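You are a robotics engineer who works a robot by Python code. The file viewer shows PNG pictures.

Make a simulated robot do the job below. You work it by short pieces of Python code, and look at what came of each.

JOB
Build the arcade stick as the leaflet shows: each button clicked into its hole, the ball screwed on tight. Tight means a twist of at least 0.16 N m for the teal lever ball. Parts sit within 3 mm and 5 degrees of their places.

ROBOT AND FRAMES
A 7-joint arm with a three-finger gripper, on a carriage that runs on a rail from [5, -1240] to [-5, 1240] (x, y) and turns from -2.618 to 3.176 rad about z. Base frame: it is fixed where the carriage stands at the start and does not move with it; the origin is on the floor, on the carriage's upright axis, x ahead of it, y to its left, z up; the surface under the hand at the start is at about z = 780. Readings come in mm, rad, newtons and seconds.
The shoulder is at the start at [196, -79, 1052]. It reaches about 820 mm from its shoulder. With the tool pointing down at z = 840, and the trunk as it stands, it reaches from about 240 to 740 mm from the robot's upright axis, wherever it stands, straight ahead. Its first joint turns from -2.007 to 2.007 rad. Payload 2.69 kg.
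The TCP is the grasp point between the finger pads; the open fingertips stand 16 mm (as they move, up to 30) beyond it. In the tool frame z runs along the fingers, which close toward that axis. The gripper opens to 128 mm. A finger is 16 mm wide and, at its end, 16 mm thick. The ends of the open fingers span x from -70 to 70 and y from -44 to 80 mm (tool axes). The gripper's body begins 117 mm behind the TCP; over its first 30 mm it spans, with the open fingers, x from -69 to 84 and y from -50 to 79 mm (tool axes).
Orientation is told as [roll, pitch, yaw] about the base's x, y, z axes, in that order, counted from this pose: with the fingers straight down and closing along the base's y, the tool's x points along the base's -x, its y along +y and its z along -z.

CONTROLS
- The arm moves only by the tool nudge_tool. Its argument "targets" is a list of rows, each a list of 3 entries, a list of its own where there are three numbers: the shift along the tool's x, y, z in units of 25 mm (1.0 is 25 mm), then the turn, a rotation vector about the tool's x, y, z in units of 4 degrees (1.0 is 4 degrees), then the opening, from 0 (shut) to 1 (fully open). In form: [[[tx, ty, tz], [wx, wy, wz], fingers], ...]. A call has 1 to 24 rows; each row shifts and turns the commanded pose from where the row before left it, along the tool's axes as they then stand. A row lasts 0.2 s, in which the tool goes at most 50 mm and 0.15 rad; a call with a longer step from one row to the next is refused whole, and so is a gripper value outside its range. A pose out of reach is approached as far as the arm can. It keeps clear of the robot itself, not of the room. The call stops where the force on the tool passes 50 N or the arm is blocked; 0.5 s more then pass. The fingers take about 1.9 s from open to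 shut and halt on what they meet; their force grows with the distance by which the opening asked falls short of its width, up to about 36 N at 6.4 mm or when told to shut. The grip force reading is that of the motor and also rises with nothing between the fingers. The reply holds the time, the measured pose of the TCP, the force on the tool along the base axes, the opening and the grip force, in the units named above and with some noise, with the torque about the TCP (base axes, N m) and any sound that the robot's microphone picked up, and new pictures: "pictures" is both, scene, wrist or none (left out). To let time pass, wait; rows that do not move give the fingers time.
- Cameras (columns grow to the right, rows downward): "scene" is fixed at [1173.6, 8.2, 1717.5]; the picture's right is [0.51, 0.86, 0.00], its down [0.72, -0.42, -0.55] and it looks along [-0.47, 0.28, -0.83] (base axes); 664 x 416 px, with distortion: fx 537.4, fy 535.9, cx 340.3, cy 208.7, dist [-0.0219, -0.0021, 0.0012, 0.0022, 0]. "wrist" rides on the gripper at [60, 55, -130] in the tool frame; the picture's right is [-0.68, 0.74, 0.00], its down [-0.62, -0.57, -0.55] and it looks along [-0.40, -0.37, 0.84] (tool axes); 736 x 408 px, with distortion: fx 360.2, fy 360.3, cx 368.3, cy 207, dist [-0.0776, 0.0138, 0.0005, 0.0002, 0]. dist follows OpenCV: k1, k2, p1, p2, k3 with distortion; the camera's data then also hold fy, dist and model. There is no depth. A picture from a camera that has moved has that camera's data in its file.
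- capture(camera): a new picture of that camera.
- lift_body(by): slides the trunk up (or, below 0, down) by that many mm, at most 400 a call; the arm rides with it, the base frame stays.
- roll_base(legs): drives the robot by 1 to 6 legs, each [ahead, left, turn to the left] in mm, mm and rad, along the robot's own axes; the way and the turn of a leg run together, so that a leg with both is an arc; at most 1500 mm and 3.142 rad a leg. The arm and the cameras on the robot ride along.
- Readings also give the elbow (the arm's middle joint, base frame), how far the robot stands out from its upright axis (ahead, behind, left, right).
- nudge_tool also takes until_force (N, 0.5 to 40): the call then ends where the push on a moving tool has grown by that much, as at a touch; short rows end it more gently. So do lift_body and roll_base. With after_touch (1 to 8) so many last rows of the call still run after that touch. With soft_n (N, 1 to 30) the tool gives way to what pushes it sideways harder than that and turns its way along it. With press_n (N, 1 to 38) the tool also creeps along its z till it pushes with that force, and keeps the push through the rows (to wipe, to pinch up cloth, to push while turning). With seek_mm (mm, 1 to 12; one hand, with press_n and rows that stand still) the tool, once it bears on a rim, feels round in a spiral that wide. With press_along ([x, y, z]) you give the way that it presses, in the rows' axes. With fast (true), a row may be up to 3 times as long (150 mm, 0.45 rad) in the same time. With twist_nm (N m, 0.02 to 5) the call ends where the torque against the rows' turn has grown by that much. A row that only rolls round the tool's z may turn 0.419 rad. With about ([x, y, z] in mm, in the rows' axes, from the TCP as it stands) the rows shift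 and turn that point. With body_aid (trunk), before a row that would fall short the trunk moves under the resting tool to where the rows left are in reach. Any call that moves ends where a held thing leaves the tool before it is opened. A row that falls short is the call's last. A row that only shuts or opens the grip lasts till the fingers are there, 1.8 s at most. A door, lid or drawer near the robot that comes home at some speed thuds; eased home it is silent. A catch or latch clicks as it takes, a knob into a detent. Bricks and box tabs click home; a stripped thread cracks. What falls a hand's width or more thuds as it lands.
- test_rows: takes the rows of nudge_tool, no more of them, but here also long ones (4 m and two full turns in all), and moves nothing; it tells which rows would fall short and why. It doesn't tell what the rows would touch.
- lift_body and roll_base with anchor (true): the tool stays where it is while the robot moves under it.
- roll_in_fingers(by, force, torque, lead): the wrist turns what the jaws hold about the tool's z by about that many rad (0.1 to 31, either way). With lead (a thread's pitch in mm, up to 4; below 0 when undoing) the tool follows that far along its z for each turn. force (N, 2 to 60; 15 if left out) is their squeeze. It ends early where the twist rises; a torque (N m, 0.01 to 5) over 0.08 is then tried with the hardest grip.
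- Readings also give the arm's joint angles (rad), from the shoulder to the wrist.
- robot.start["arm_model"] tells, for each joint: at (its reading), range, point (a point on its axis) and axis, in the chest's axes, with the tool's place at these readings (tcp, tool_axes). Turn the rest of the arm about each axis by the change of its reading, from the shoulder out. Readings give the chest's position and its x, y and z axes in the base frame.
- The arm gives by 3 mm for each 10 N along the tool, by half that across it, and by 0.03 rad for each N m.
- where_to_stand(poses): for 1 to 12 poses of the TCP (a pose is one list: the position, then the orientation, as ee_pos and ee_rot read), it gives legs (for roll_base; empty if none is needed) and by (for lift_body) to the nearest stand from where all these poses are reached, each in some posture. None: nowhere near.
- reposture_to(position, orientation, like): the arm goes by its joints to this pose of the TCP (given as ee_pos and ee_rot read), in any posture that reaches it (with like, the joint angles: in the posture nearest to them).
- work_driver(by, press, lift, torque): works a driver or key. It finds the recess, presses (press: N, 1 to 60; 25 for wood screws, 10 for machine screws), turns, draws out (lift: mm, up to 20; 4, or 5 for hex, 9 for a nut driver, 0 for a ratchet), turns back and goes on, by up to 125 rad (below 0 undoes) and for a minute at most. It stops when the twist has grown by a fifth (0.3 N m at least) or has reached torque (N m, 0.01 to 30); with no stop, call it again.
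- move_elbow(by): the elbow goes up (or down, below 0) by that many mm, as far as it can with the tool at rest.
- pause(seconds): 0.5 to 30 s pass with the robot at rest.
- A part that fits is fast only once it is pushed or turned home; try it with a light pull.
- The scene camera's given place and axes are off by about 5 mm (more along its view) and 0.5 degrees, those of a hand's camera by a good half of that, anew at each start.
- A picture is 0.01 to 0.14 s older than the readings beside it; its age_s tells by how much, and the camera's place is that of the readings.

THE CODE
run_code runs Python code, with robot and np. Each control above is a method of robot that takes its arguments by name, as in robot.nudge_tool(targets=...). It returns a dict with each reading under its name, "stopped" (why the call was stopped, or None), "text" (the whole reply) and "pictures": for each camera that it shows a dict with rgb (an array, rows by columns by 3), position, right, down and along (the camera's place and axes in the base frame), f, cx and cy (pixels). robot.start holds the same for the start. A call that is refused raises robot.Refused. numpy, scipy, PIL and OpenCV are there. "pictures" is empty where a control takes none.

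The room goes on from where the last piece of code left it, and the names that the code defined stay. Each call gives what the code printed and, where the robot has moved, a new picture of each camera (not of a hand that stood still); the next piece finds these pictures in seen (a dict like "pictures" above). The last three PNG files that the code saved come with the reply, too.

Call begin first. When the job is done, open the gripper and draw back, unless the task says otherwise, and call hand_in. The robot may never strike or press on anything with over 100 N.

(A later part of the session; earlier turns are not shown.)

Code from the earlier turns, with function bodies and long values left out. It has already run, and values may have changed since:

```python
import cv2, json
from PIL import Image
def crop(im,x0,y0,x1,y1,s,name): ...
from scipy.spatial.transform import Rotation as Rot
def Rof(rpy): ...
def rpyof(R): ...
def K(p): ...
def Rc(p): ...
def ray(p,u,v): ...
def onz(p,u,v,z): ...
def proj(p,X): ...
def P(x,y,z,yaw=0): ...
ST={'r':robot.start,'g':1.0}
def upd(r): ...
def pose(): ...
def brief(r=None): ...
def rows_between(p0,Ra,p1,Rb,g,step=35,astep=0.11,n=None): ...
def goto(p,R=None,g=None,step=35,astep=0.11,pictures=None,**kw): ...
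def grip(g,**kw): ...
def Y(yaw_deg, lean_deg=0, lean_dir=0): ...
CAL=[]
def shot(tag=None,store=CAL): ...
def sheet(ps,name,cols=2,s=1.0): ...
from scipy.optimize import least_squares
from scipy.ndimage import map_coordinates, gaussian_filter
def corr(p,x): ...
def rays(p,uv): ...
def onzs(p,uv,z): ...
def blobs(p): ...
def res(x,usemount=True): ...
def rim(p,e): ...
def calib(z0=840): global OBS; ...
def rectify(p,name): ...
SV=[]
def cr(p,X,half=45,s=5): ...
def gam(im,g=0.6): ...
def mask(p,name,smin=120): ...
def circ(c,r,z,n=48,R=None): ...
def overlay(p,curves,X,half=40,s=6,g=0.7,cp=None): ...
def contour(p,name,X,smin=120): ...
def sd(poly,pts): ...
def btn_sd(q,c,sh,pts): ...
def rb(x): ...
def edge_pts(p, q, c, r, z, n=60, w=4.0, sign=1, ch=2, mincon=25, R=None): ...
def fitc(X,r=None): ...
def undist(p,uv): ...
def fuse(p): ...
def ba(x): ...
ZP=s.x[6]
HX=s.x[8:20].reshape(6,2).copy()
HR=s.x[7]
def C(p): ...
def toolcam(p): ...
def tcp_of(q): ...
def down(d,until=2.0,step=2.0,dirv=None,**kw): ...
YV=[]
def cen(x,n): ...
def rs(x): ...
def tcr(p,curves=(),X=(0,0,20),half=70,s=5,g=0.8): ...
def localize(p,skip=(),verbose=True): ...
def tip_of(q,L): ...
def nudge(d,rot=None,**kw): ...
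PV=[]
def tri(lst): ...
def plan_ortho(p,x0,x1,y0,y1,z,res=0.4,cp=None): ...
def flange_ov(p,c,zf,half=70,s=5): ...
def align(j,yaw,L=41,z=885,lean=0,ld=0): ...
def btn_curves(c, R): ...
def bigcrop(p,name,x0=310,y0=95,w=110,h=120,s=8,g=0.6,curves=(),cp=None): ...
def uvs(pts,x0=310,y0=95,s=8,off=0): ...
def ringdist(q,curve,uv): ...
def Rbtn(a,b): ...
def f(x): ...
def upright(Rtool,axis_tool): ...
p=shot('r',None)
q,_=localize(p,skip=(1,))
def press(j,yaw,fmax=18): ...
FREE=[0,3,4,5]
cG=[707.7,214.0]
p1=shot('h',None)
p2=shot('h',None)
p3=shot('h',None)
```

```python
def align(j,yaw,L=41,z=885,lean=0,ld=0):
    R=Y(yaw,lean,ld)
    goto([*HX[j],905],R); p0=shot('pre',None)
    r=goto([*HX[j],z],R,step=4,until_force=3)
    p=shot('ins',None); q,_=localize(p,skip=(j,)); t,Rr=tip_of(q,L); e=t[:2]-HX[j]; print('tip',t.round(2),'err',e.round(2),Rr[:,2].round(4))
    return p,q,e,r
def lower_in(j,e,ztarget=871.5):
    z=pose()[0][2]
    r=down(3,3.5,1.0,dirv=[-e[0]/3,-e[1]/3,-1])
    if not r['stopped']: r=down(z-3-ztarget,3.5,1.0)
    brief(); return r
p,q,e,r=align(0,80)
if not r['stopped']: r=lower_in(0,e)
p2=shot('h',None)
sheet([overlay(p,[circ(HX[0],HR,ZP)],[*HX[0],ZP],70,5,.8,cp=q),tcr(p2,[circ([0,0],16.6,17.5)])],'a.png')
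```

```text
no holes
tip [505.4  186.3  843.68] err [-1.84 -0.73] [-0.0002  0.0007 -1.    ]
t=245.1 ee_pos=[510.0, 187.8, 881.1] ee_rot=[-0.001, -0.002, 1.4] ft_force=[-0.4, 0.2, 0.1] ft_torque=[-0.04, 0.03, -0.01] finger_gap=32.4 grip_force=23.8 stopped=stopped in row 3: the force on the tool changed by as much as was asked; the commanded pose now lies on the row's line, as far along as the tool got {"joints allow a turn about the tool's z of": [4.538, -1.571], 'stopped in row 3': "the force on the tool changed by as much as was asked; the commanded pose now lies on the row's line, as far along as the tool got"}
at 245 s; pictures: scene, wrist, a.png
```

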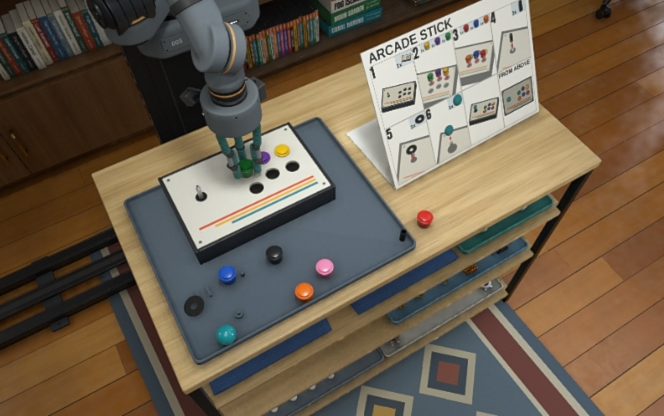

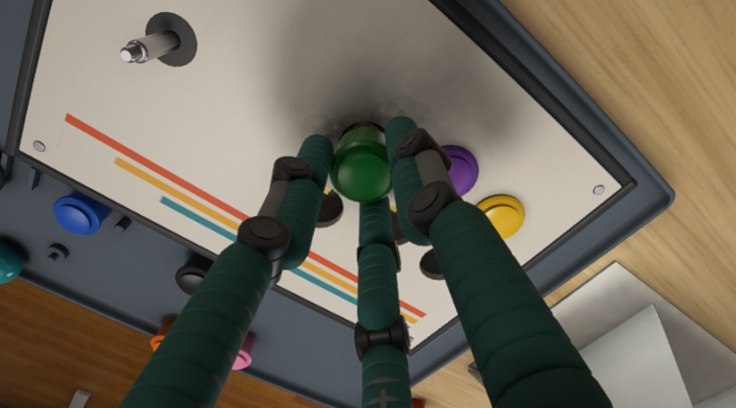

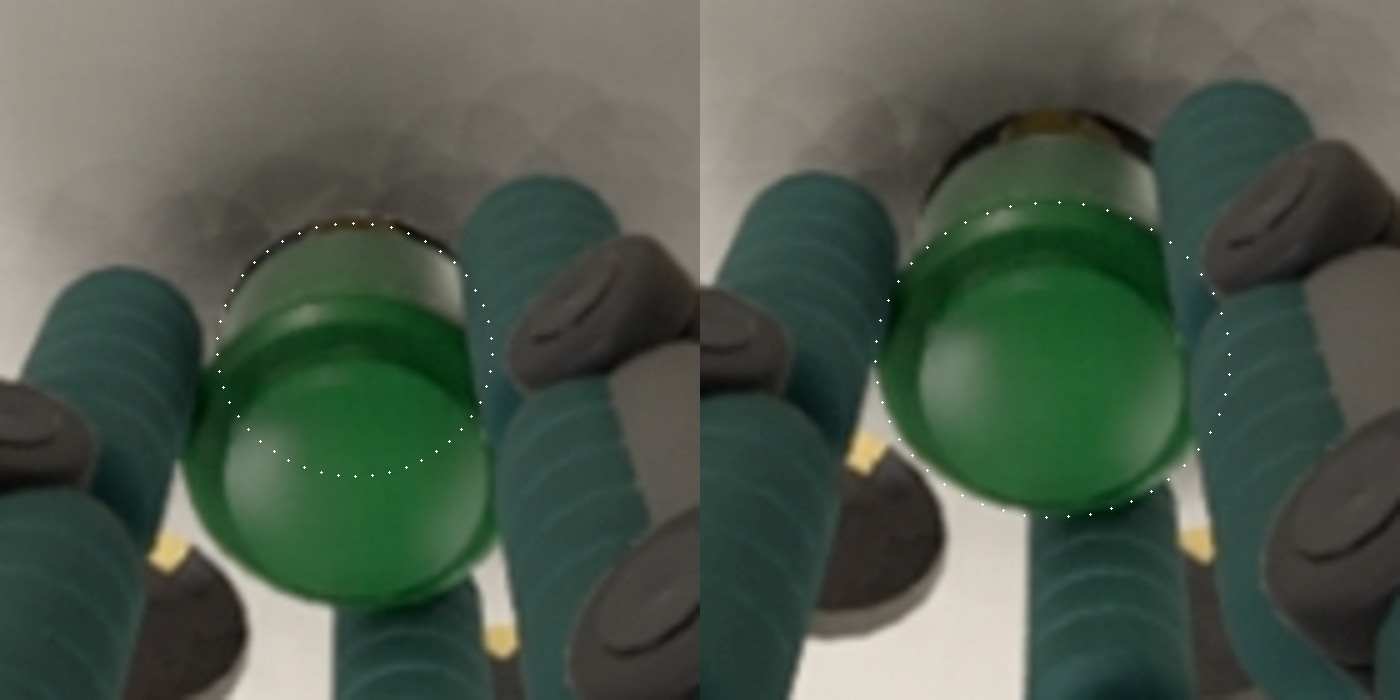

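```python
nudge([0,0,2.0])
FS=FREE; FREE=[0,1,2,3,4,5]
QC=[localize(p,verbose=False)[0] for p in CAL]; FREE=FS
res_=0.25; x0_,x1_,y0_,y1_=410,645,10,340
ys,xs=np.meshgrid(np.arange(y0_,y1_,res_),np.arange(x0_,x1_,res_)); XX=np.c_[xs.ravel(),ys.ravel(),np.full(xs.size,ZP)]
stack=np.array([p['rgb'] for p in CAL]).astype(np.float32)
hs=[cv2.cvtColor(p['rgb'],cv2.COLOR_RGB2HSV) for p in CAL]
tealfrac=np.mean([(h[...,0]>70)&(h[...,0]<100)&(h[...,1]>60) for h in hs],0); mx=stack.max(-1)
fm=((tealfrac>0.6)|(np.percentile(mx,90,axis=0)<130)).astype(np.uint8); fm=cv2.dilate(cv2.morphologyEx(fm,cv2.MORPH_CLOSE,np.ones((15,15))),np.ones((9,9)))
Ls=[]
def fproj(q,X):
    c=(X-q['position'])@Rc(q); x=c[:,0]/c[:,2]; y=c[:,1]/c[:,2]; r2=x*x+y*y; k1,k2,p1_,p2_,k3=q['dist']; f=1+k1*r2+k2*r2*r2
    u=q['f']*(x*f+2*p1_*x*y+p2_*(r2+2*x*x))+q['cx']; v=q['fy']*(y*f+p1_*(r2+2*y*y)+2*p2_*x*y)+q['cy']
    bad=(c[:,2]<10)|(r2>2); u[bad]=-99
    return np.c_[u,v]
for p,q in zip(CAL,QC):
    uv=fproj(q,XX).reshape(*xs.shape,2).astype(np.float32)
    im=cv2.remap(p['rgb'],uv[...,0],uv[...,1],cv2.INTER_LINEAR).astype(np.float16); ok=cv2.remap(1-fm,uv[...,0],uv[...,1],cv2.INTER_NEAREST)>0
    im[~ok]=np.nan; Ls.append(im)
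A=np.sort(np.array(Ls),0); cnt=np.isfinite(A).sum(0); ORT=np.nan_to_num(np.take_along_axis(A,np.maximum((cnt-1)//2,0)[None],0)[0]).astype(np.uint8); del A,Ls
Image.fromarray(ORT).save('a.png')
```

```text
at 246 s; pictures: scene, wrist, a.png
```

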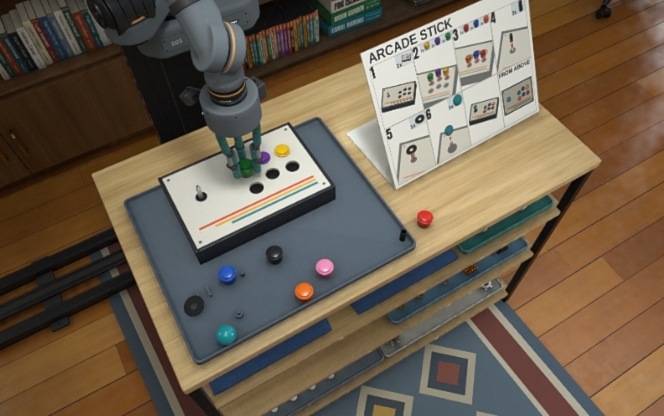

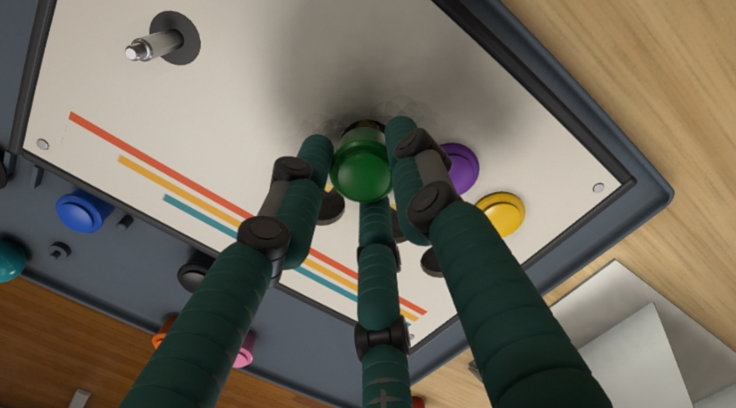

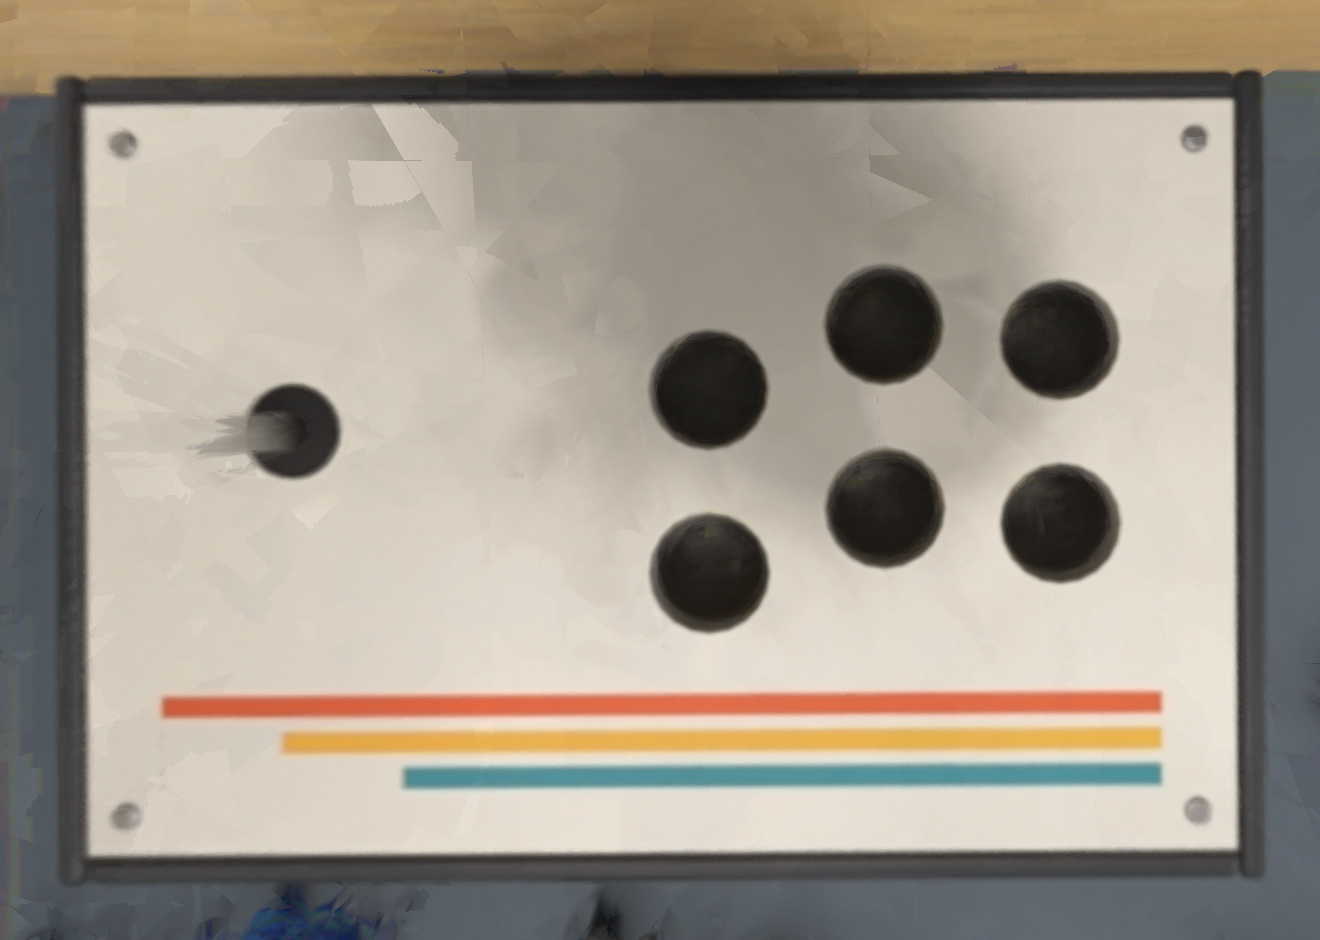

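```python
OM=gaussian_filter(ORT.min(-1).astype(float),1.5)
def o2w(u,v): return np.array([x0_+v*res_,y0_+u*res_])
def refine(u,v,nu,nv):
    s=np.arange(-7,7,0.1); pr=map_coordinates(OM,[v+s*nv,u+s*nu],order=1); g=np.gradient(gaussian_filter(pr,8)); k=g.argmax(); return u+s[k]*nu,v+s[k]*nv
EM=[]  # (tag,x,y,nx,ny) normal: dark->bright
def line(a,b,n,cnt,tag=-1):
    ps=np.array([refine(*(np.array(a)+(np.array(b)-np.array(a))*t),*n) for t in np.linspace(0,1,cnt)])
    if cnt>4:
        t=np.linspace(0,1,cnt); ps=np.c_[np.polyval(np.polyfit(t,ps[:,0],1),t),np.polyval(np.polyfit(t,ps[:,1],1),t)]
    for u,v in ps: EM.append((tag,*o2w(u,v),n[1],n[0]))
line((175,697),(1150,691),(0,-1),50); line((175,718),(1150,712),(0,1),50)
line((295,733),(1150,727),(0,-1),40); line((295,754),(1150,748),(0,1),40)
line((415,768),(1150,763),(0,-1),30); line((415,789),(1150,784),(0,1),30)
for u,v,n in [(162,707,-1),(282,743,-1),(403,778,-1),(1162,701,1),(1162,737,1),(1162,773,1)]: line((u,v-3),(u,v+3),(n,0),3)
line((110,104),(1210,97),(0,1),50); line((110,856),(1210,849),(0,-1),50)
line((83,130),(88,830),(1,0),40); line((1234,120),(1239,830),(-1,0),40)
ps=np.array([o2w(*refine(293+47*np.cos(a),431+47*np.sin(a),np.cos(a),np.sin(a))) for a in np.linspace(-2.3,2.3,40)])
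LH,_=fitc(ps); print('lever hole',LH)
for a in np.linspace(0,2*np.pi,36,endpoint=False): EM.append((6,LH[0]+LH[2]*np.cos(a),LH[1]+LH[2]*np.sin(a),np.cos(a),np.sin(a)))
for j in range(6):
    for a in np.linspace(0,2*np.pi,36,endpoint=False): EM.append((j,HX[j,0]+HR*np.cos(a),HX[j,1]+HR*np.sin(a),np.cos(a),np.sin(a)))
EM=np.array(EM); LEVFREE=True
def localize(p,skip=(),verbose=True):
    q0=C(p); tags=[-1]+([6] if LEVFREE else [])+[j for j in FREE if j not in skip]
    E=EM[np.isin(EM[:,0],tags)]; X=np.c_[E[:,1:3],np.full(len(E),ZP)]; Nn=np.c_[E[:,3:5],np.zeros(len(E))]; T=np.c_[-E[:,4],E[:,3],np.zeros(len(E))]
    im=p['rgb'].astype(float); mn=im.min(-1); mxx=im.max(-1)
    def mk(x):
        q=dict(q0); Rn=Rot.from_rotvec(x[3:]).as_matrix()@Rc(q0); q['position']=q0['position']+x[:3]; q['right'],q['down'],q['along']=Rn.T; return q
    x=np.zeros(6)
    for w in (4.5,2.5):
        q=mk(x); a=fproj(q,X); t=fproj(q,X+T*.3)-a; nn=np.c_[t[:,1],-t[:,0]]; nn/=np.linalg.norm(nn,axis=1)[:,None]+1e-9
        nn*=np.sign(((fproj(q,X+Nn*.3)-a)*nn).sum(1))[:,None]
        s=np.arange(-w,w,0.1); Pp=a[:,None]+s[None,:,None]*nn[:,None]
        ok=(Pp[...,0].min(1)>1)&(Pp[...,0].max(1)<734)&(Pp[...,1].min(1)>1)&(Pp[...,1].max(1)<406)
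        pr=map_coordinates(mn,[Pp[...,1],Pp[...,0]],order=1); g=np.gradient(gaussian_filter(pr,(0,4)),axis=1)*10; k=g.argmax(1); I=np.arange(len(k))
        e=Pp[I,k]; br=e+1.5*nn; dk=e-1.5*nn
        b1=map_coordinates(mn,[br[:,1],br[:,0]],order=1); b2=map_coordinates(mxx,[br[:,1],br[:,0]],order=1)
        dc=np.array([map_coordinates(im[...,c],[dk[:,1],dk[:,0]],order=1) for c in range(3)]).T
        fing=(dc[:,1]>dc[:,0]+8)&(dc[:,1]>dc[:,2]+1)
        ok&=(g[I,k]>15)&(k>3)&(k<len(s)-4)&(b1>70)&(b1/(b2+1)>0.7)&~fing
        def f(x): return np.r_[((fproj(mk(x),X[ok])-e[ok])*nn[ok]).sum(1)/0.5,x[:3]/0.8,x[3:]/0.0015]
        so=least_squares(f,x,loss='cauchy',f_scale=1.2,x_scale=[1,1,1,.003,.003,.003]); x=so.x
    if verbose: print('edges',ok.sum(),'mad px',(np.median(abs(so.fun[:-6]))*.5).round(2),'corr',x.round(4))
    return mk(x),ok.sum()
FS=FREE; FREE=[0,1,2,3,4,5]
print(np.array([(tcp_of(localize(p,verbose=False)[0])[0]+41*tcp_of(localize(p,verbose=False)[0])[1][:,2])-(tcp_of(q)[0]+41*tcp_of(q)[1][:,2]) for p,q in zip(CAL[8:22],QC[8:22])]).round(2).T); FREE=FS
p=shot('h',None); q,_=localize(p,skip=(0,)); t,Rr=tip_of(q,41); e=t[:2]-HX[0]; print(t,e)
Image.fromarray(overlay(p,[circ(HX[0],HR,ZP)],[*HX[0],ZP],70,5,.8,cp=q)).save('a.png')
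```

```text
lever hole [517.75729756  83.10640592  11.78376109]
[[-0.06 -0.06 -0.    0.09  0.   -0.05 -0.12 -0.01  0.03  0.18  0.23  0.16  0.22  0.01]
 [-0.   -0.01 -0.03 -0.07  0.   -0.01  0.04 -0.02  0.07  0.01 -0.07 -0.08 -0.01  0.11]
 [ 0.05  0.04  0.09  0.19 -0.04  0.12  0.13  0.03  0.15  0.24  0.24  0.17  0.18  0.17]]
edges 339 mad px 0.11 corr [-0.1457 -0.552   0.1717 -0.0017  0.0002 -0.0014]
[509.5349094  187.13576593 841.79514134] [2.2882815  0.10757681]
at 246 s; pictures: scene, wrist, a.png
```

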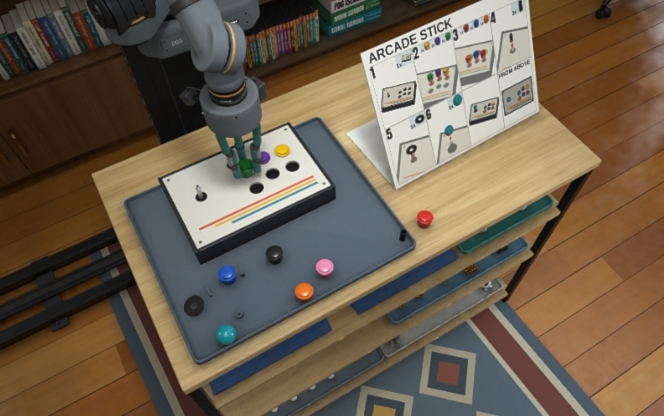

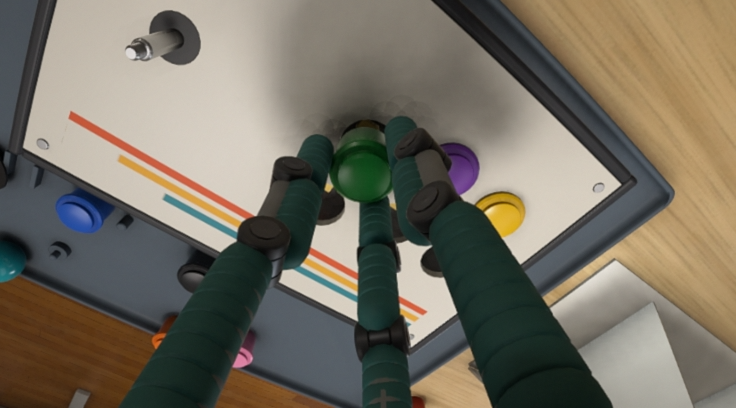

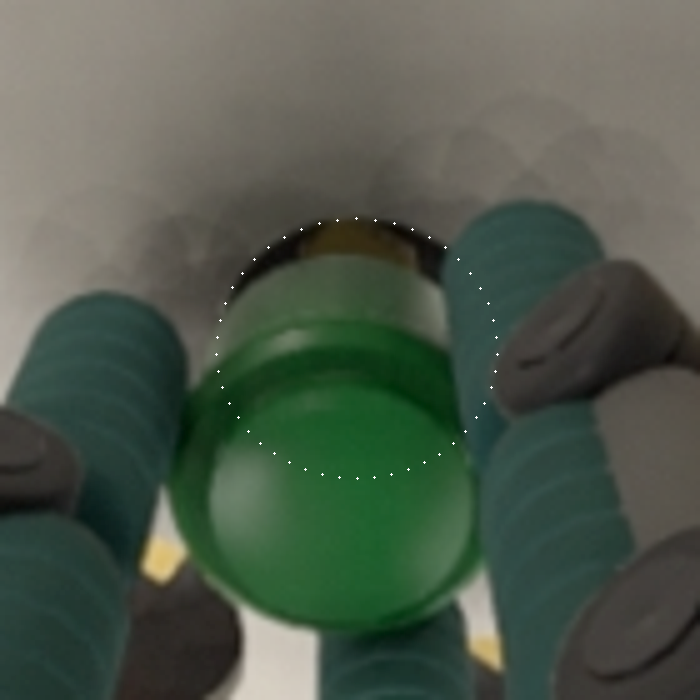

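```python
def servo(target,off=np.array([0,0,41.]),tol=0.3,skip=(),n=5,Rwant=None):
    for i in range(n):
        p=shot('s',None); q,_=localize(p,skip=skip,verbose=False); t,Rr=tcp_of(q); b=t+Rr@off; e=b[:2]-np.array(target[:2]); print('  at',b.round(2),'err',e.round(2),Rr[:,2].round(4))
        if np.linalg.norm(e)<tol: break
        nudge([-e[0],-e[1],0])
    return p,q,b
p,q,b=servo(HX[0],skip=(0,))
r=down(b[2]+41-871.0,3.5,1.0); brief()
p=shot('s',None); q,_=localize(p,skip=(0,)); print(tip_of(q,41)[0]-[*HX[0],ZP])
Image.fromarray(tcr(p,[circ([0,0],16.6,17.5)])).save('a.png')
```

```text
at [509.5  187.09 841.75] err [2.25 0.06] [ 0.0004 -0.0014 -1.    ]
  at [506.45 186.89 841.63] err [-0.79 -0.14] [ 0.0002 -0.0014 -1.    ]
  at [507.94 187.39 841.6 ] err [0.7  0.36] [ 0.0005 -0.0014 -1.    ]
  at [507.04 187.78 841.5 ] err [-0.2   0.75] [ 0.0003 -0.0012 -1.    ]
  at [506.52 186.89 841.49] err [-0.72 -0.14] [ 0.     -0.0015 -1.    ]
t=252.0 ee_pos=[507.9, 187.2, 878.1] ee_rot=[-0.002, 0.001, 1.399] ft_force=[0.0, -0.5, 0.6] ft_torque=[0.02, 0.0, -0.01] finger_gap=32.4 grip_force=22.9 stopped=stopped in row 7: the force on the tool changed by as much as was asked; the commanded pose now lies on the row's line, as far along as the tool got {"joints allow a turn about the tool's z of": [4.538, -1.571], 'stopped in row 7': "the force on the tool changed by as much as was asked; the commanded pose now lies on the row's line, as far along as the tool got"}
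edges 345 mad px 0.1 corr [-0.4763  0.3047 -0.1391 -0.0016  0.0004 -0.0008]
[ 0.45134467 -0.45823937 -1.50190908]
at 252 s; pictures: scene, wrist, a.png
```

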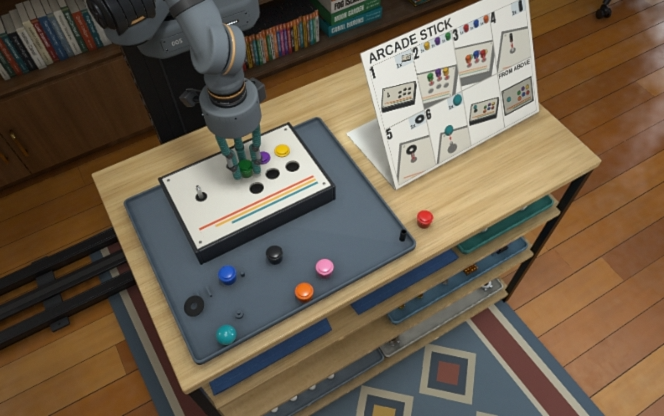

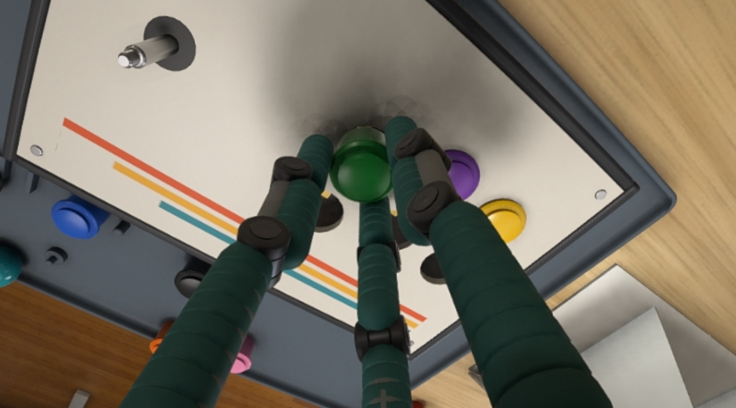

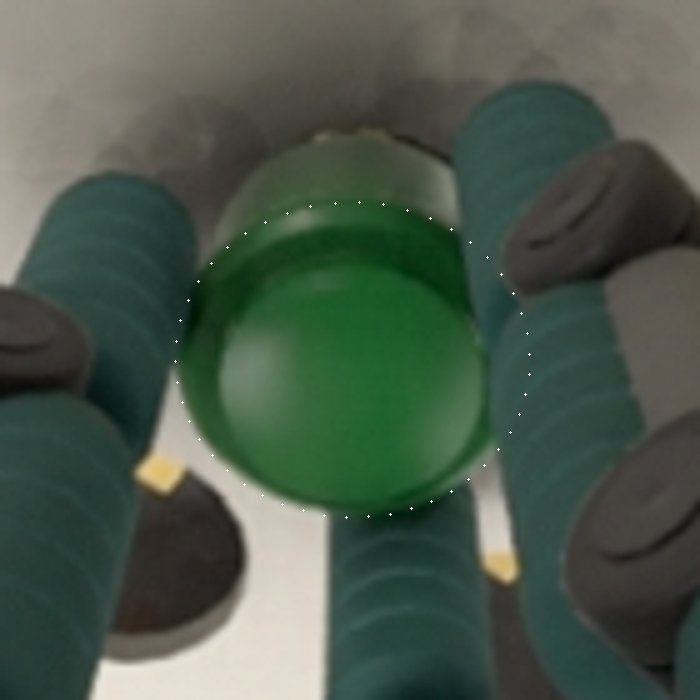

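```python
r=upd(robot.nudge_tool(targets=[[[0,0,0],[0,0,0],ST['g']]]*4,press_n=6,seek_mm=2)); print(r['text'])
p=shot('s',None); q,_=localize(p,skip=(0,)); print(tip_of(q,41)[0]-[*HX[0],ZP]); brief()
Image.fromarray(tcr(p,[circ([0,0],16.6,17.5)])).save('a.png')
```

```text
t: 270.2
ee_pos: [507.5, 187.6, 869.0]
ee_rot: [0.002, 0.0, 1.391]
ft_force: [-2.6, -0.6, 5.3]
mean force: [-1.15, 0.42, 5.37]
ft_torque: [-0.02, 0.0, 0.09]
finger_gap: 32.4
grip_force: 23.2
joint angles: [0.733, -0.97, 0.49, 1.948, -0.213, 0.824, -1.381]
elbow: [339.3, 146.2, 1305.4]
joints allow a turn about the tool's z of: [4.538, -1.571]
the tool went since the first touch: [0.3, 0.8, 0.1]
trunk travel left (down, up): [-684.0, 306.0]
robot x, y, heading: [-1.2, 218.2, -0.009]
stands out: [567.0, 219.0, 1235.0, 1668.0]
chest position: [-1.3, 217.5, 1066.5]
chest axes: [[1.0, -0.0088, 0.0008], [0.0088, 1.0, 0.0], [-0.0008, 0.0, 1.0]]
edges 354 mad px 0.1 corr [ 0.5891  0.5463  0.6103 -0.0014  0.0009  0.0001]
[ 0.40277475  0.45433175 -9.69853687]
t=270.5 ee_pos=[507.5, 187.6, 869.0] ee_rot=[0.002, 0.0, 1.389] ft_force=[-3.2, 0.0, 5.5] ft_torque=[-0.02, 0.0, 0.02] finger_gap=32.4 grip_force=23.6 stopped=None {'mean force': [-2.78, -0.15, 6.02], "joints allow a turn about the tool's z of": [4.538, -1.571]}
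at 271 s; pictures: scene, wrist, a.png
```

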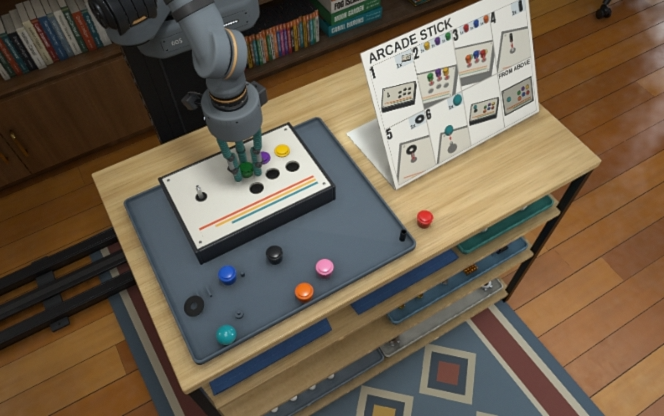

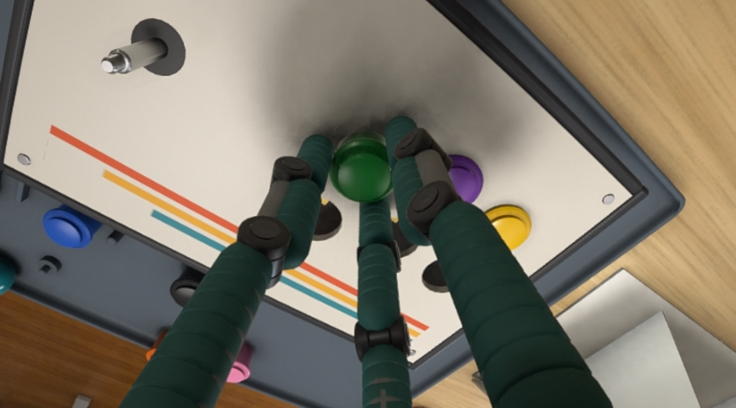

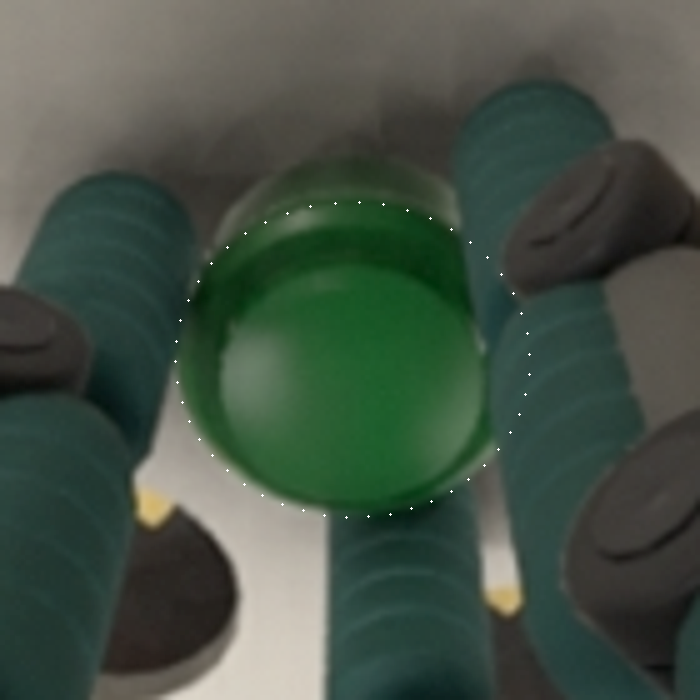

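```python
nudge([0,0,3.5]); brief(); grip(0.31); nudge([0,0,22]); p=shot('r',None); q,_=localize(p,skip=(0,))
im1=overlay(p,[circ(HX[0],16.6,ZP+1.5)],[*HX[0],ZP],70,5,0.8,cp=q)
print(press(0,80)); FREE=[3,4,5]
goto([515,200,915],Y(45),g=0.6); p=shot('r',None); q,_=localize(p)
sheet([im1,overlay(p,[circ(HX[j],16.6,ZP+1.5) for j in range(3)],[*HX[0],ZP],70,5,0.8,cp=q)],'a.png')
```

```text
t=271.2 ee_pos=[507.7, 187.1, 872.0] ee_rot=[0.008, -0.001, 1.405] ft_force=[-2.8, -1.0, 0.2] ft_torque=[-0.02, 0.05, -0.01] finger_gap=32.4 grip_force=23.3 stopped=None {"joints allow a turn about the tool's z of": [4.538, -1.571]}
edges 364 mad px 0.1 corr [ 0.3163  0.2968 -0.544  -0.0008  0.0002 -0.0009]
touch [508.5, 185.5, 874.7] [-0.4, 0.4, -0.2] snap
   874.5 [0.0, 1.0, 2.1] None
   874.4 [-0.1, -0.4, 5.6] None
   874.3 [-0.6, -0.3, 3.7] None
   874.3 [0.1, -1.0, 6.7] None
   874.2 [-0.5, -1.0, 13.7] None
   874.8 [-0.9, -0.3, 15.1] None
   874.8 [-0.7, -1.0, 15.0] None
   874.8 [-1.1, -2.2, 17.9] None
   874.8 [-2.4, -0.1, 20.9] None
['snap']
edges 396 mad px 0.1 corr [-0.1847  0.3519 -0.2899 -0.0008  0.0009 -0.    ]
at 285 s; pictures: scene, wrist, a.png
```

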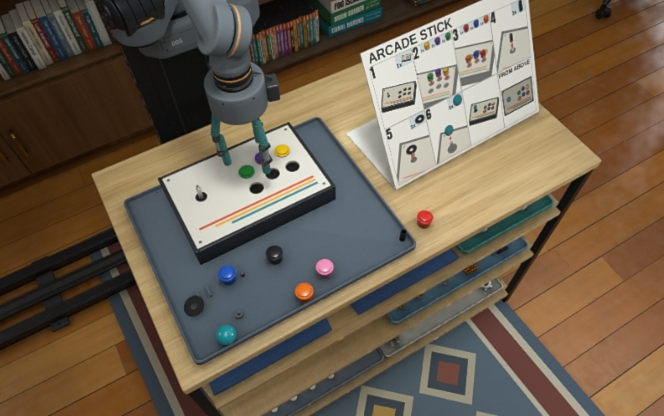

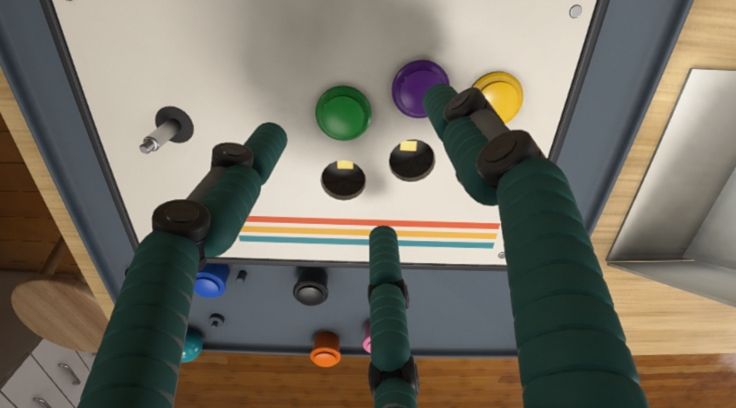

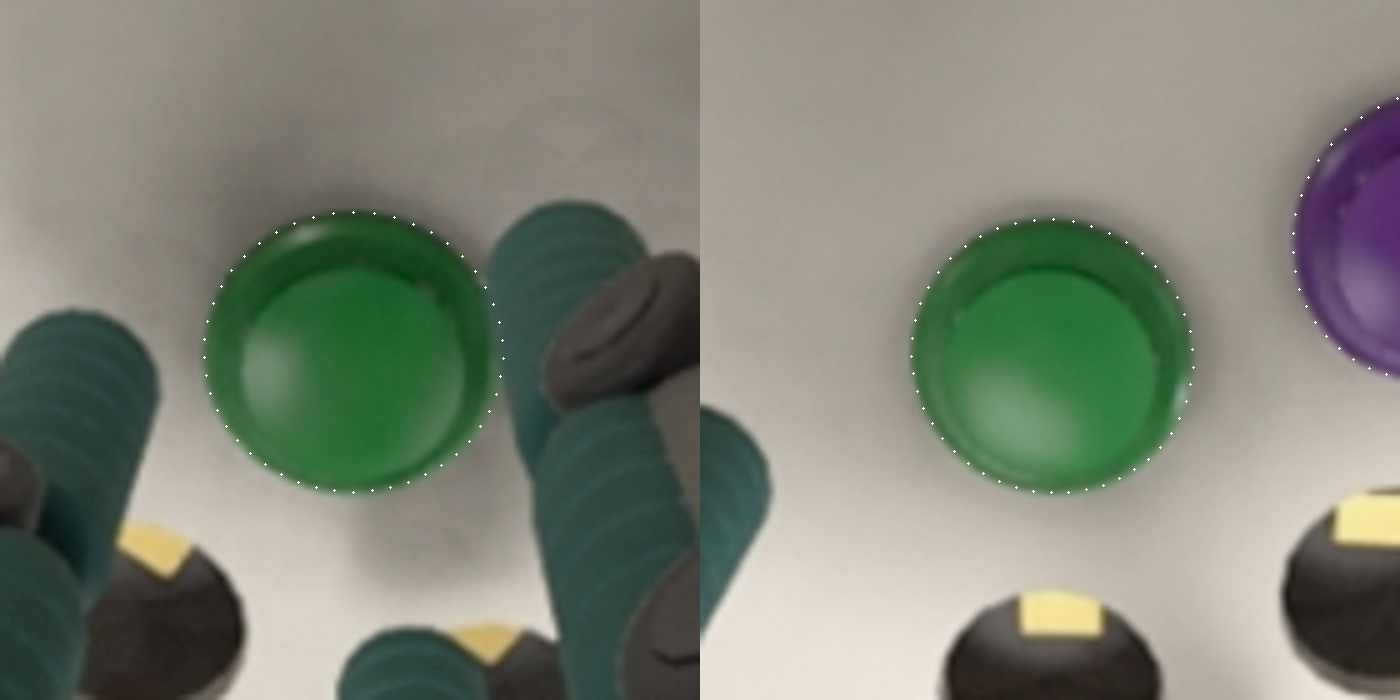

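```python
def topfit(name,views,c0,zf0,fixz=False):
    obs=[]
    for p in views:
        q=C(p); u,v=proj(q,[*c0,zf0])[0]
        if not(30<u<706 and 28<v<380): continue
        im=p['rgb'].astype(float)
        x0,y0=int(u)-45,int(v)-45
        if name=='red': m=(im[...,0]-im[...,1]>75)&(im[...,0]>150)&(im[...,1]-im[...,2]<25)
        elif name=='orange': m=(im[...,0]-im[...,1]>65)&(im[...,0]>165)&(im[...,0]-im[...,2]>110)&(im[...,1]-im[...,2]>25)
        m=cv2.morphologyEx(m.astype(np.uint8),cv2.MORPH_CLOSE,np.ones((5,5)))
        cs,_=cv2.findContours(m,cv2.RETR_EXTERNAL,cv2.CHAIN_APPROX_NONE)
        cs=[c for c in cs if cv2.contourArea(c)>250 and np.linalg.norm(c[:,0].mean(0)-[u,v])<20]
        if not cs: continue
        c=max(cs,key=cv2.contourArea); Aexp=cv2.contourArea(proj(q,circ(c0,16.5,zf0)).astype(np.float32))
        if 0.85<cv2.contourArea(c)/Aexp<1.2: obs.append((p,q,c[:,0].astype(float)))
    def f(x):
        return np.concatenate([sd(proj(q,np.r_[circ(x[:2],16.4,x[2]),circ(x[:2],12.3,x[2]+3.5)]),ct)+0.5 for p,q,ct in obs]+[[(x[2]-zf0)*(100 if fixz else 0)]])
    s=least_squares(f,[*c0,zf0],loss='cauchy',f_scale=0.7); print(name,len(obs),s.x.round(2),np.median(abs(s.fun)).round(2))
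    return s.x,obs
ALLV=SV+CAL+YV+PV
cR,obs=topfit('red',ALLV,[766,455],803.5)
cO,obs2=topfit('orange',ALLV,[788.4,167],810.5)
sheet([overlay(p,[circ(cR[:2],16.5,cR[2])],cR,40,5) for p,_,_ in obs[-4:]]+[overlay(p,[circ(cO[:2],16.5,cO[2])],cO,40,5) for p,_,_ in obs2[-4:]],'a.png',cols=4)
goto([560,210,930],Y(40))
r=upd(robot.roll_base(legs=[[0,140,0]])); print(r['robot x, y, heading'])
def test(p,R):
    p0,Ra=pose(); return robot.test_rows(targets=rows_between(p0,Ra,np.array(p,float),R,ST['g'],n=8))['text']
for lean in (5,7,9,11):
    R=Y(38,lean,7); print(lean,test(np.array(cR)-R[:,2]*17.5,R))
```

```text
red 7 [765.77 456.55 801.45] 0.52
orange 14 [788.7  167.42 810.98] 0.55
[0.1, 357.3, -0.01]
5 would fall short: row 8 (row 8: the arm is stretched; short by 10.0 mm and 0.0 rad; no clear posture reaches the last pose from here; it does with the tool turned by [-0.209, -0.157, -0.017] rad about the base axes; with body_aid the robot looks for a place from which the rows are in reach)
7 every row is in reach
9 every row is in reach
11 every row is in reach
at 288 s; pictures: scene, wrist, a.png
```

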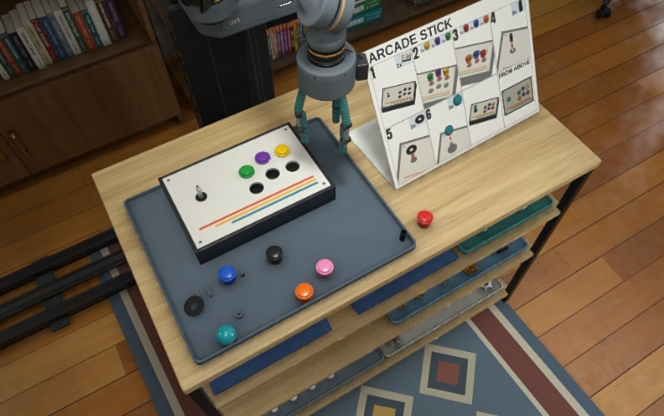

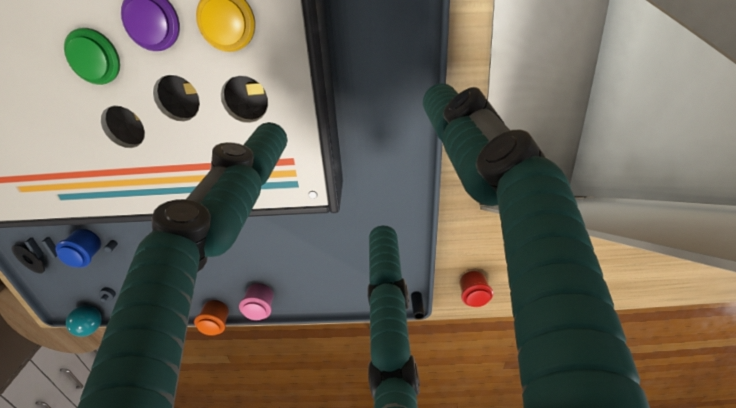

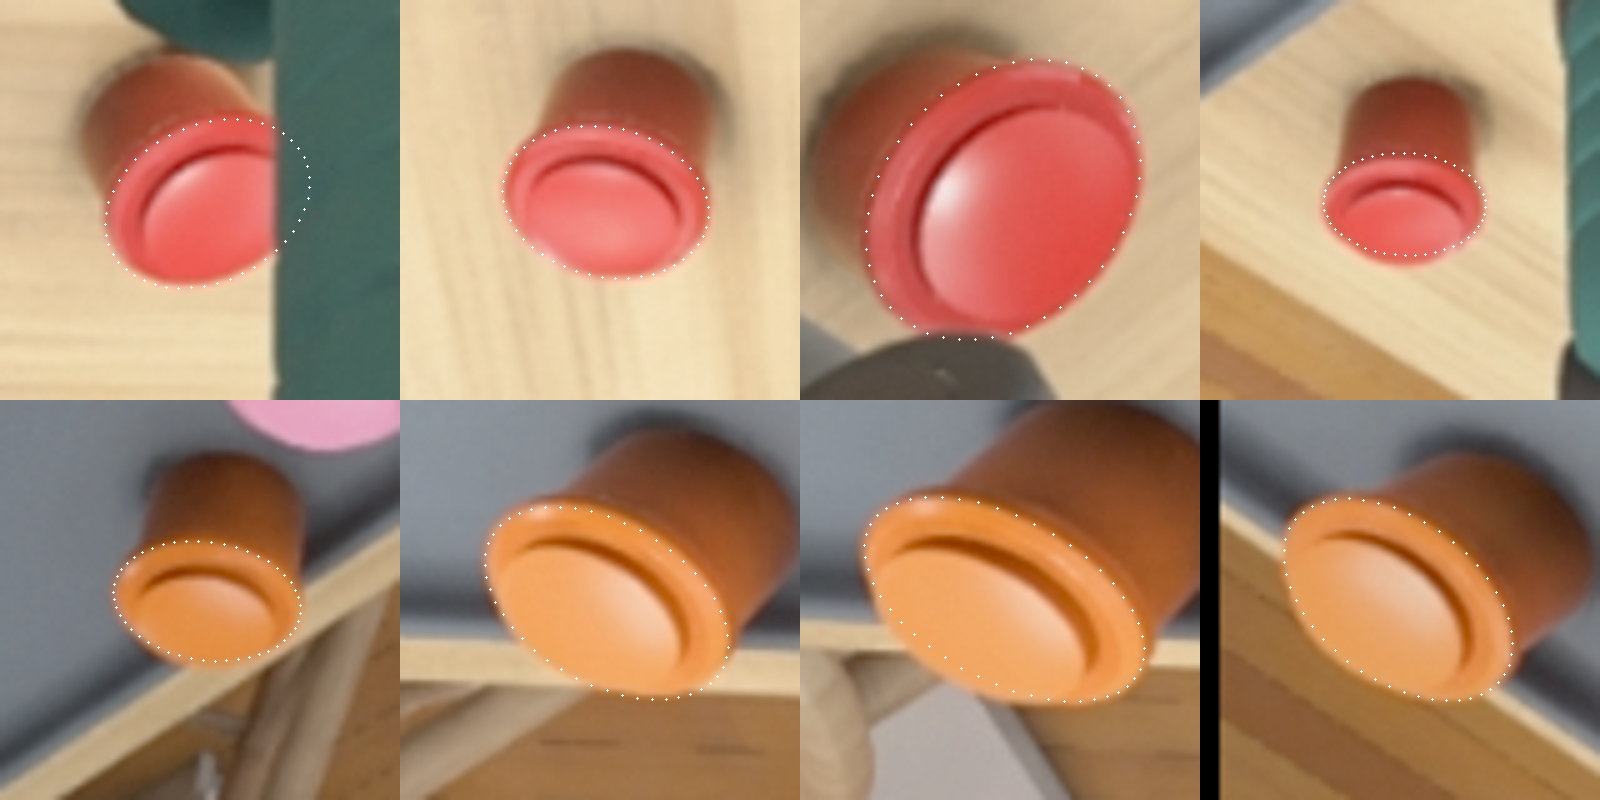

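```python
RL=Y(38,9,7); cR=np.array([765.8,456.5,802.3])
goto([715,345,915],RL,g=0.38); print(ST['r']['elbow'])
goto(cR-RL[:,2]*75,RL,step=20); p1=shot('r',None); brief(); print(ST['r']['elbow'],ST['r']['joint angles'])
Image.fromarray(flange_ov(p1,cR[:2],cR[2])).save('a.png')
```

```text
[440.3, 323.2, 1232.4]
t=291.2 ee_pos=[754.0, 453.4, 876.5] ee_rot=[-0.084, -0.142, 0.668] ft_force=[0.5, 0.1, 1.0] ft_torque=[0.0, -0.01, -0.04] finger_gap=48.7 grip_force=0.0 stopped=None {'mean force': [0.26, -0.11, -0.01], "joints allow a turn about the tool's z of": [4.014, -2.094]}
[479.3, 398.3, 1172.0] [0.091, -0.311, 1.077, 0.724, -0.408, 1.393, -0.843]
at 291 s; pictures: scene, wrist, a.png
```

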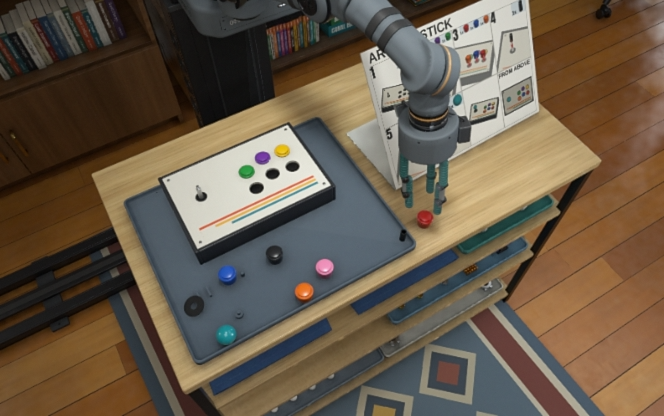

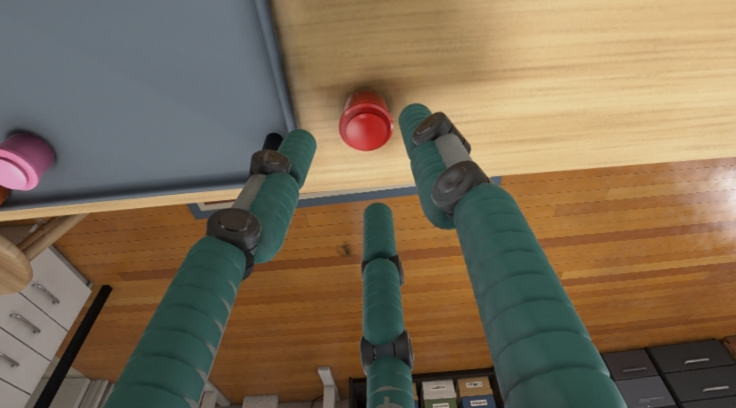

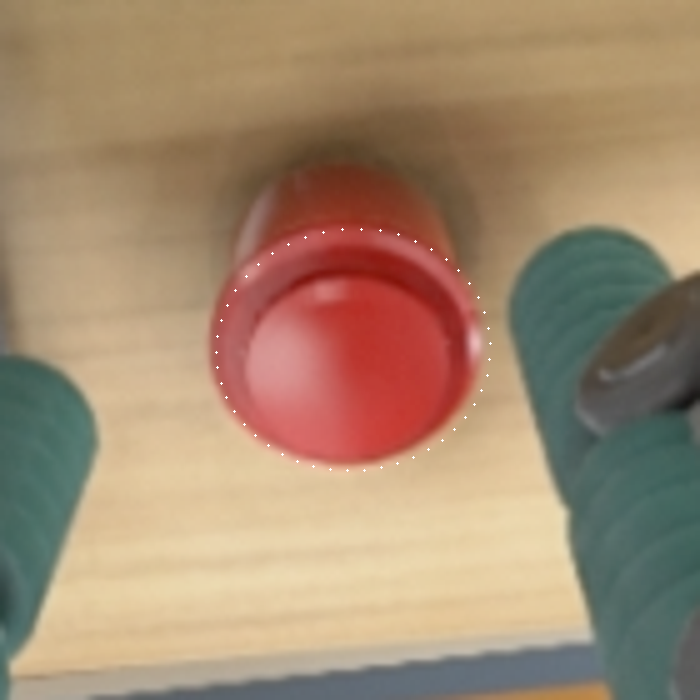

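```python
cR=np.array([765.6,455.9,802.3])
goto(cR-RL[:,2]*45,RL,step=10,until_force=3); print(ST['r']['elbow'])
r=goto(cR-RL[:,2]*16.5,RL,step=4,until_force=3); p1=shot('r',None); brief(); print(ST['r']['elbow'])
def held_curves(Rtool,zc,c0=(0,0)):
    Rb=Rtool.T  # world axes in tool frame
    c=np.array([c0[0],c0[1],zc]); return [circ(c,16.5,0,60,Rb),circ(c,12.3,3.7,40,Rb),circ(c,14.1,-22.3,40,Rb)]
Image.fromarray(tcr(p1,held_curves(RL,16.5))).save('a.png')
```

```text
[485.2, 401.0, 1152.1]
t=295.3 ee_pos=[760.8, 456.1, 817.5] ee_rot=[-0.082, -0.134, 0.666] ft_force=[-0.3, 0.4, -0.2] ft_torque=[0.0, 0.01, -0.01] finger_gap=48.7 grip_force=0.1 stopped=None {'mean force': [0.18, 0.14, -0.72], "joints allow a turn about the tool's z of": [3.84, -2.094]}
[486.9, 401.6, 1134.4]
at 295 s; pictures: scene, wrist, a.png
```

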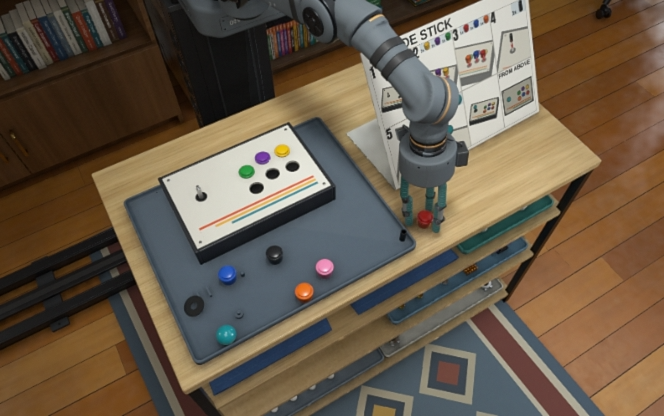

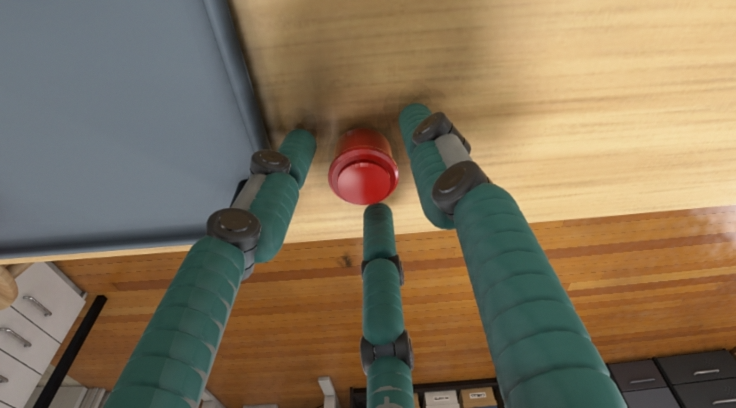

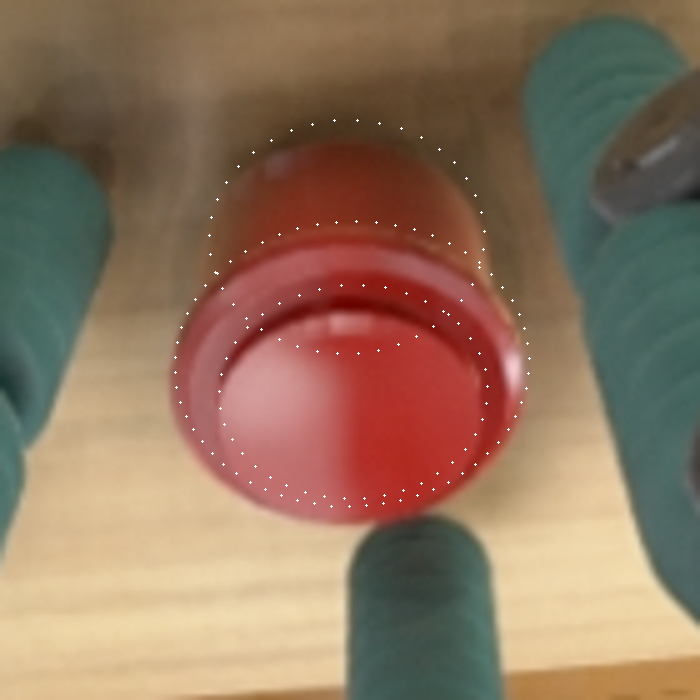

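```python
nudge([1.8,-0.2,0.5]); grip(0.21); p1=shot('r',None); brief(); Rg=pose()[1]
r=down(10,6,2,dirv=[-0.1,0,1]); p2=shot('r',None); brief()
goto(pose()[0]+[-12,0,70],RL,step=15); p3=shot('r',None); brief()
sheet([tcr(p,held_curves(Rg,16.5),s=4) for p in (p1,p2,p3)],'a.png',cols=3)
```

```text
t=297.3 ee_pos=[762.2, 457.7, 818.3] ee_rot=[-0.082, -0.132, 0.666] ft_force=[0.1, 0.2, 0.6] ft_torque=[0.04, 0.0, 0.02] finger_gap=32.1 grip_force=20.9 stopped=None {'mean force': [-0.54, -0.1, 0.34], "joints allow a turn about the tool's z of": [4.014, -2.094]}
t=299.1 ee_pos=[761.9, 455.8, 827.8] ee_rot=[-0.082, -0.132, 0.666] ft_force=[-0.8, -0.3, -0.3] ft_torque=[0.02, -0.02, 0.03] finger_gap=32.1 grip_force=20.7 stopped=None {'mean force': [0.17, 0.58, 0.7], "joints allow a turn about the tool's z of": [4.014, -2.094]}
t=300.8 ee_pos=[750.7, 456.9, 898.4] ee_rot=[-0.082, -0.132, 0.666] ft_force=[0.5, -0.6, -0.1] ft_torque=[-0.01, 0.01, 0.01] finger_gap=32.1 grip_force=21.4 stopped=None {'mean force': [0.16, 0.07, 0.34], "joints allow a turn about the tool's z of": [4.189, -2.094]}
at 301 s; pictures: scene, wrist, a.png
```

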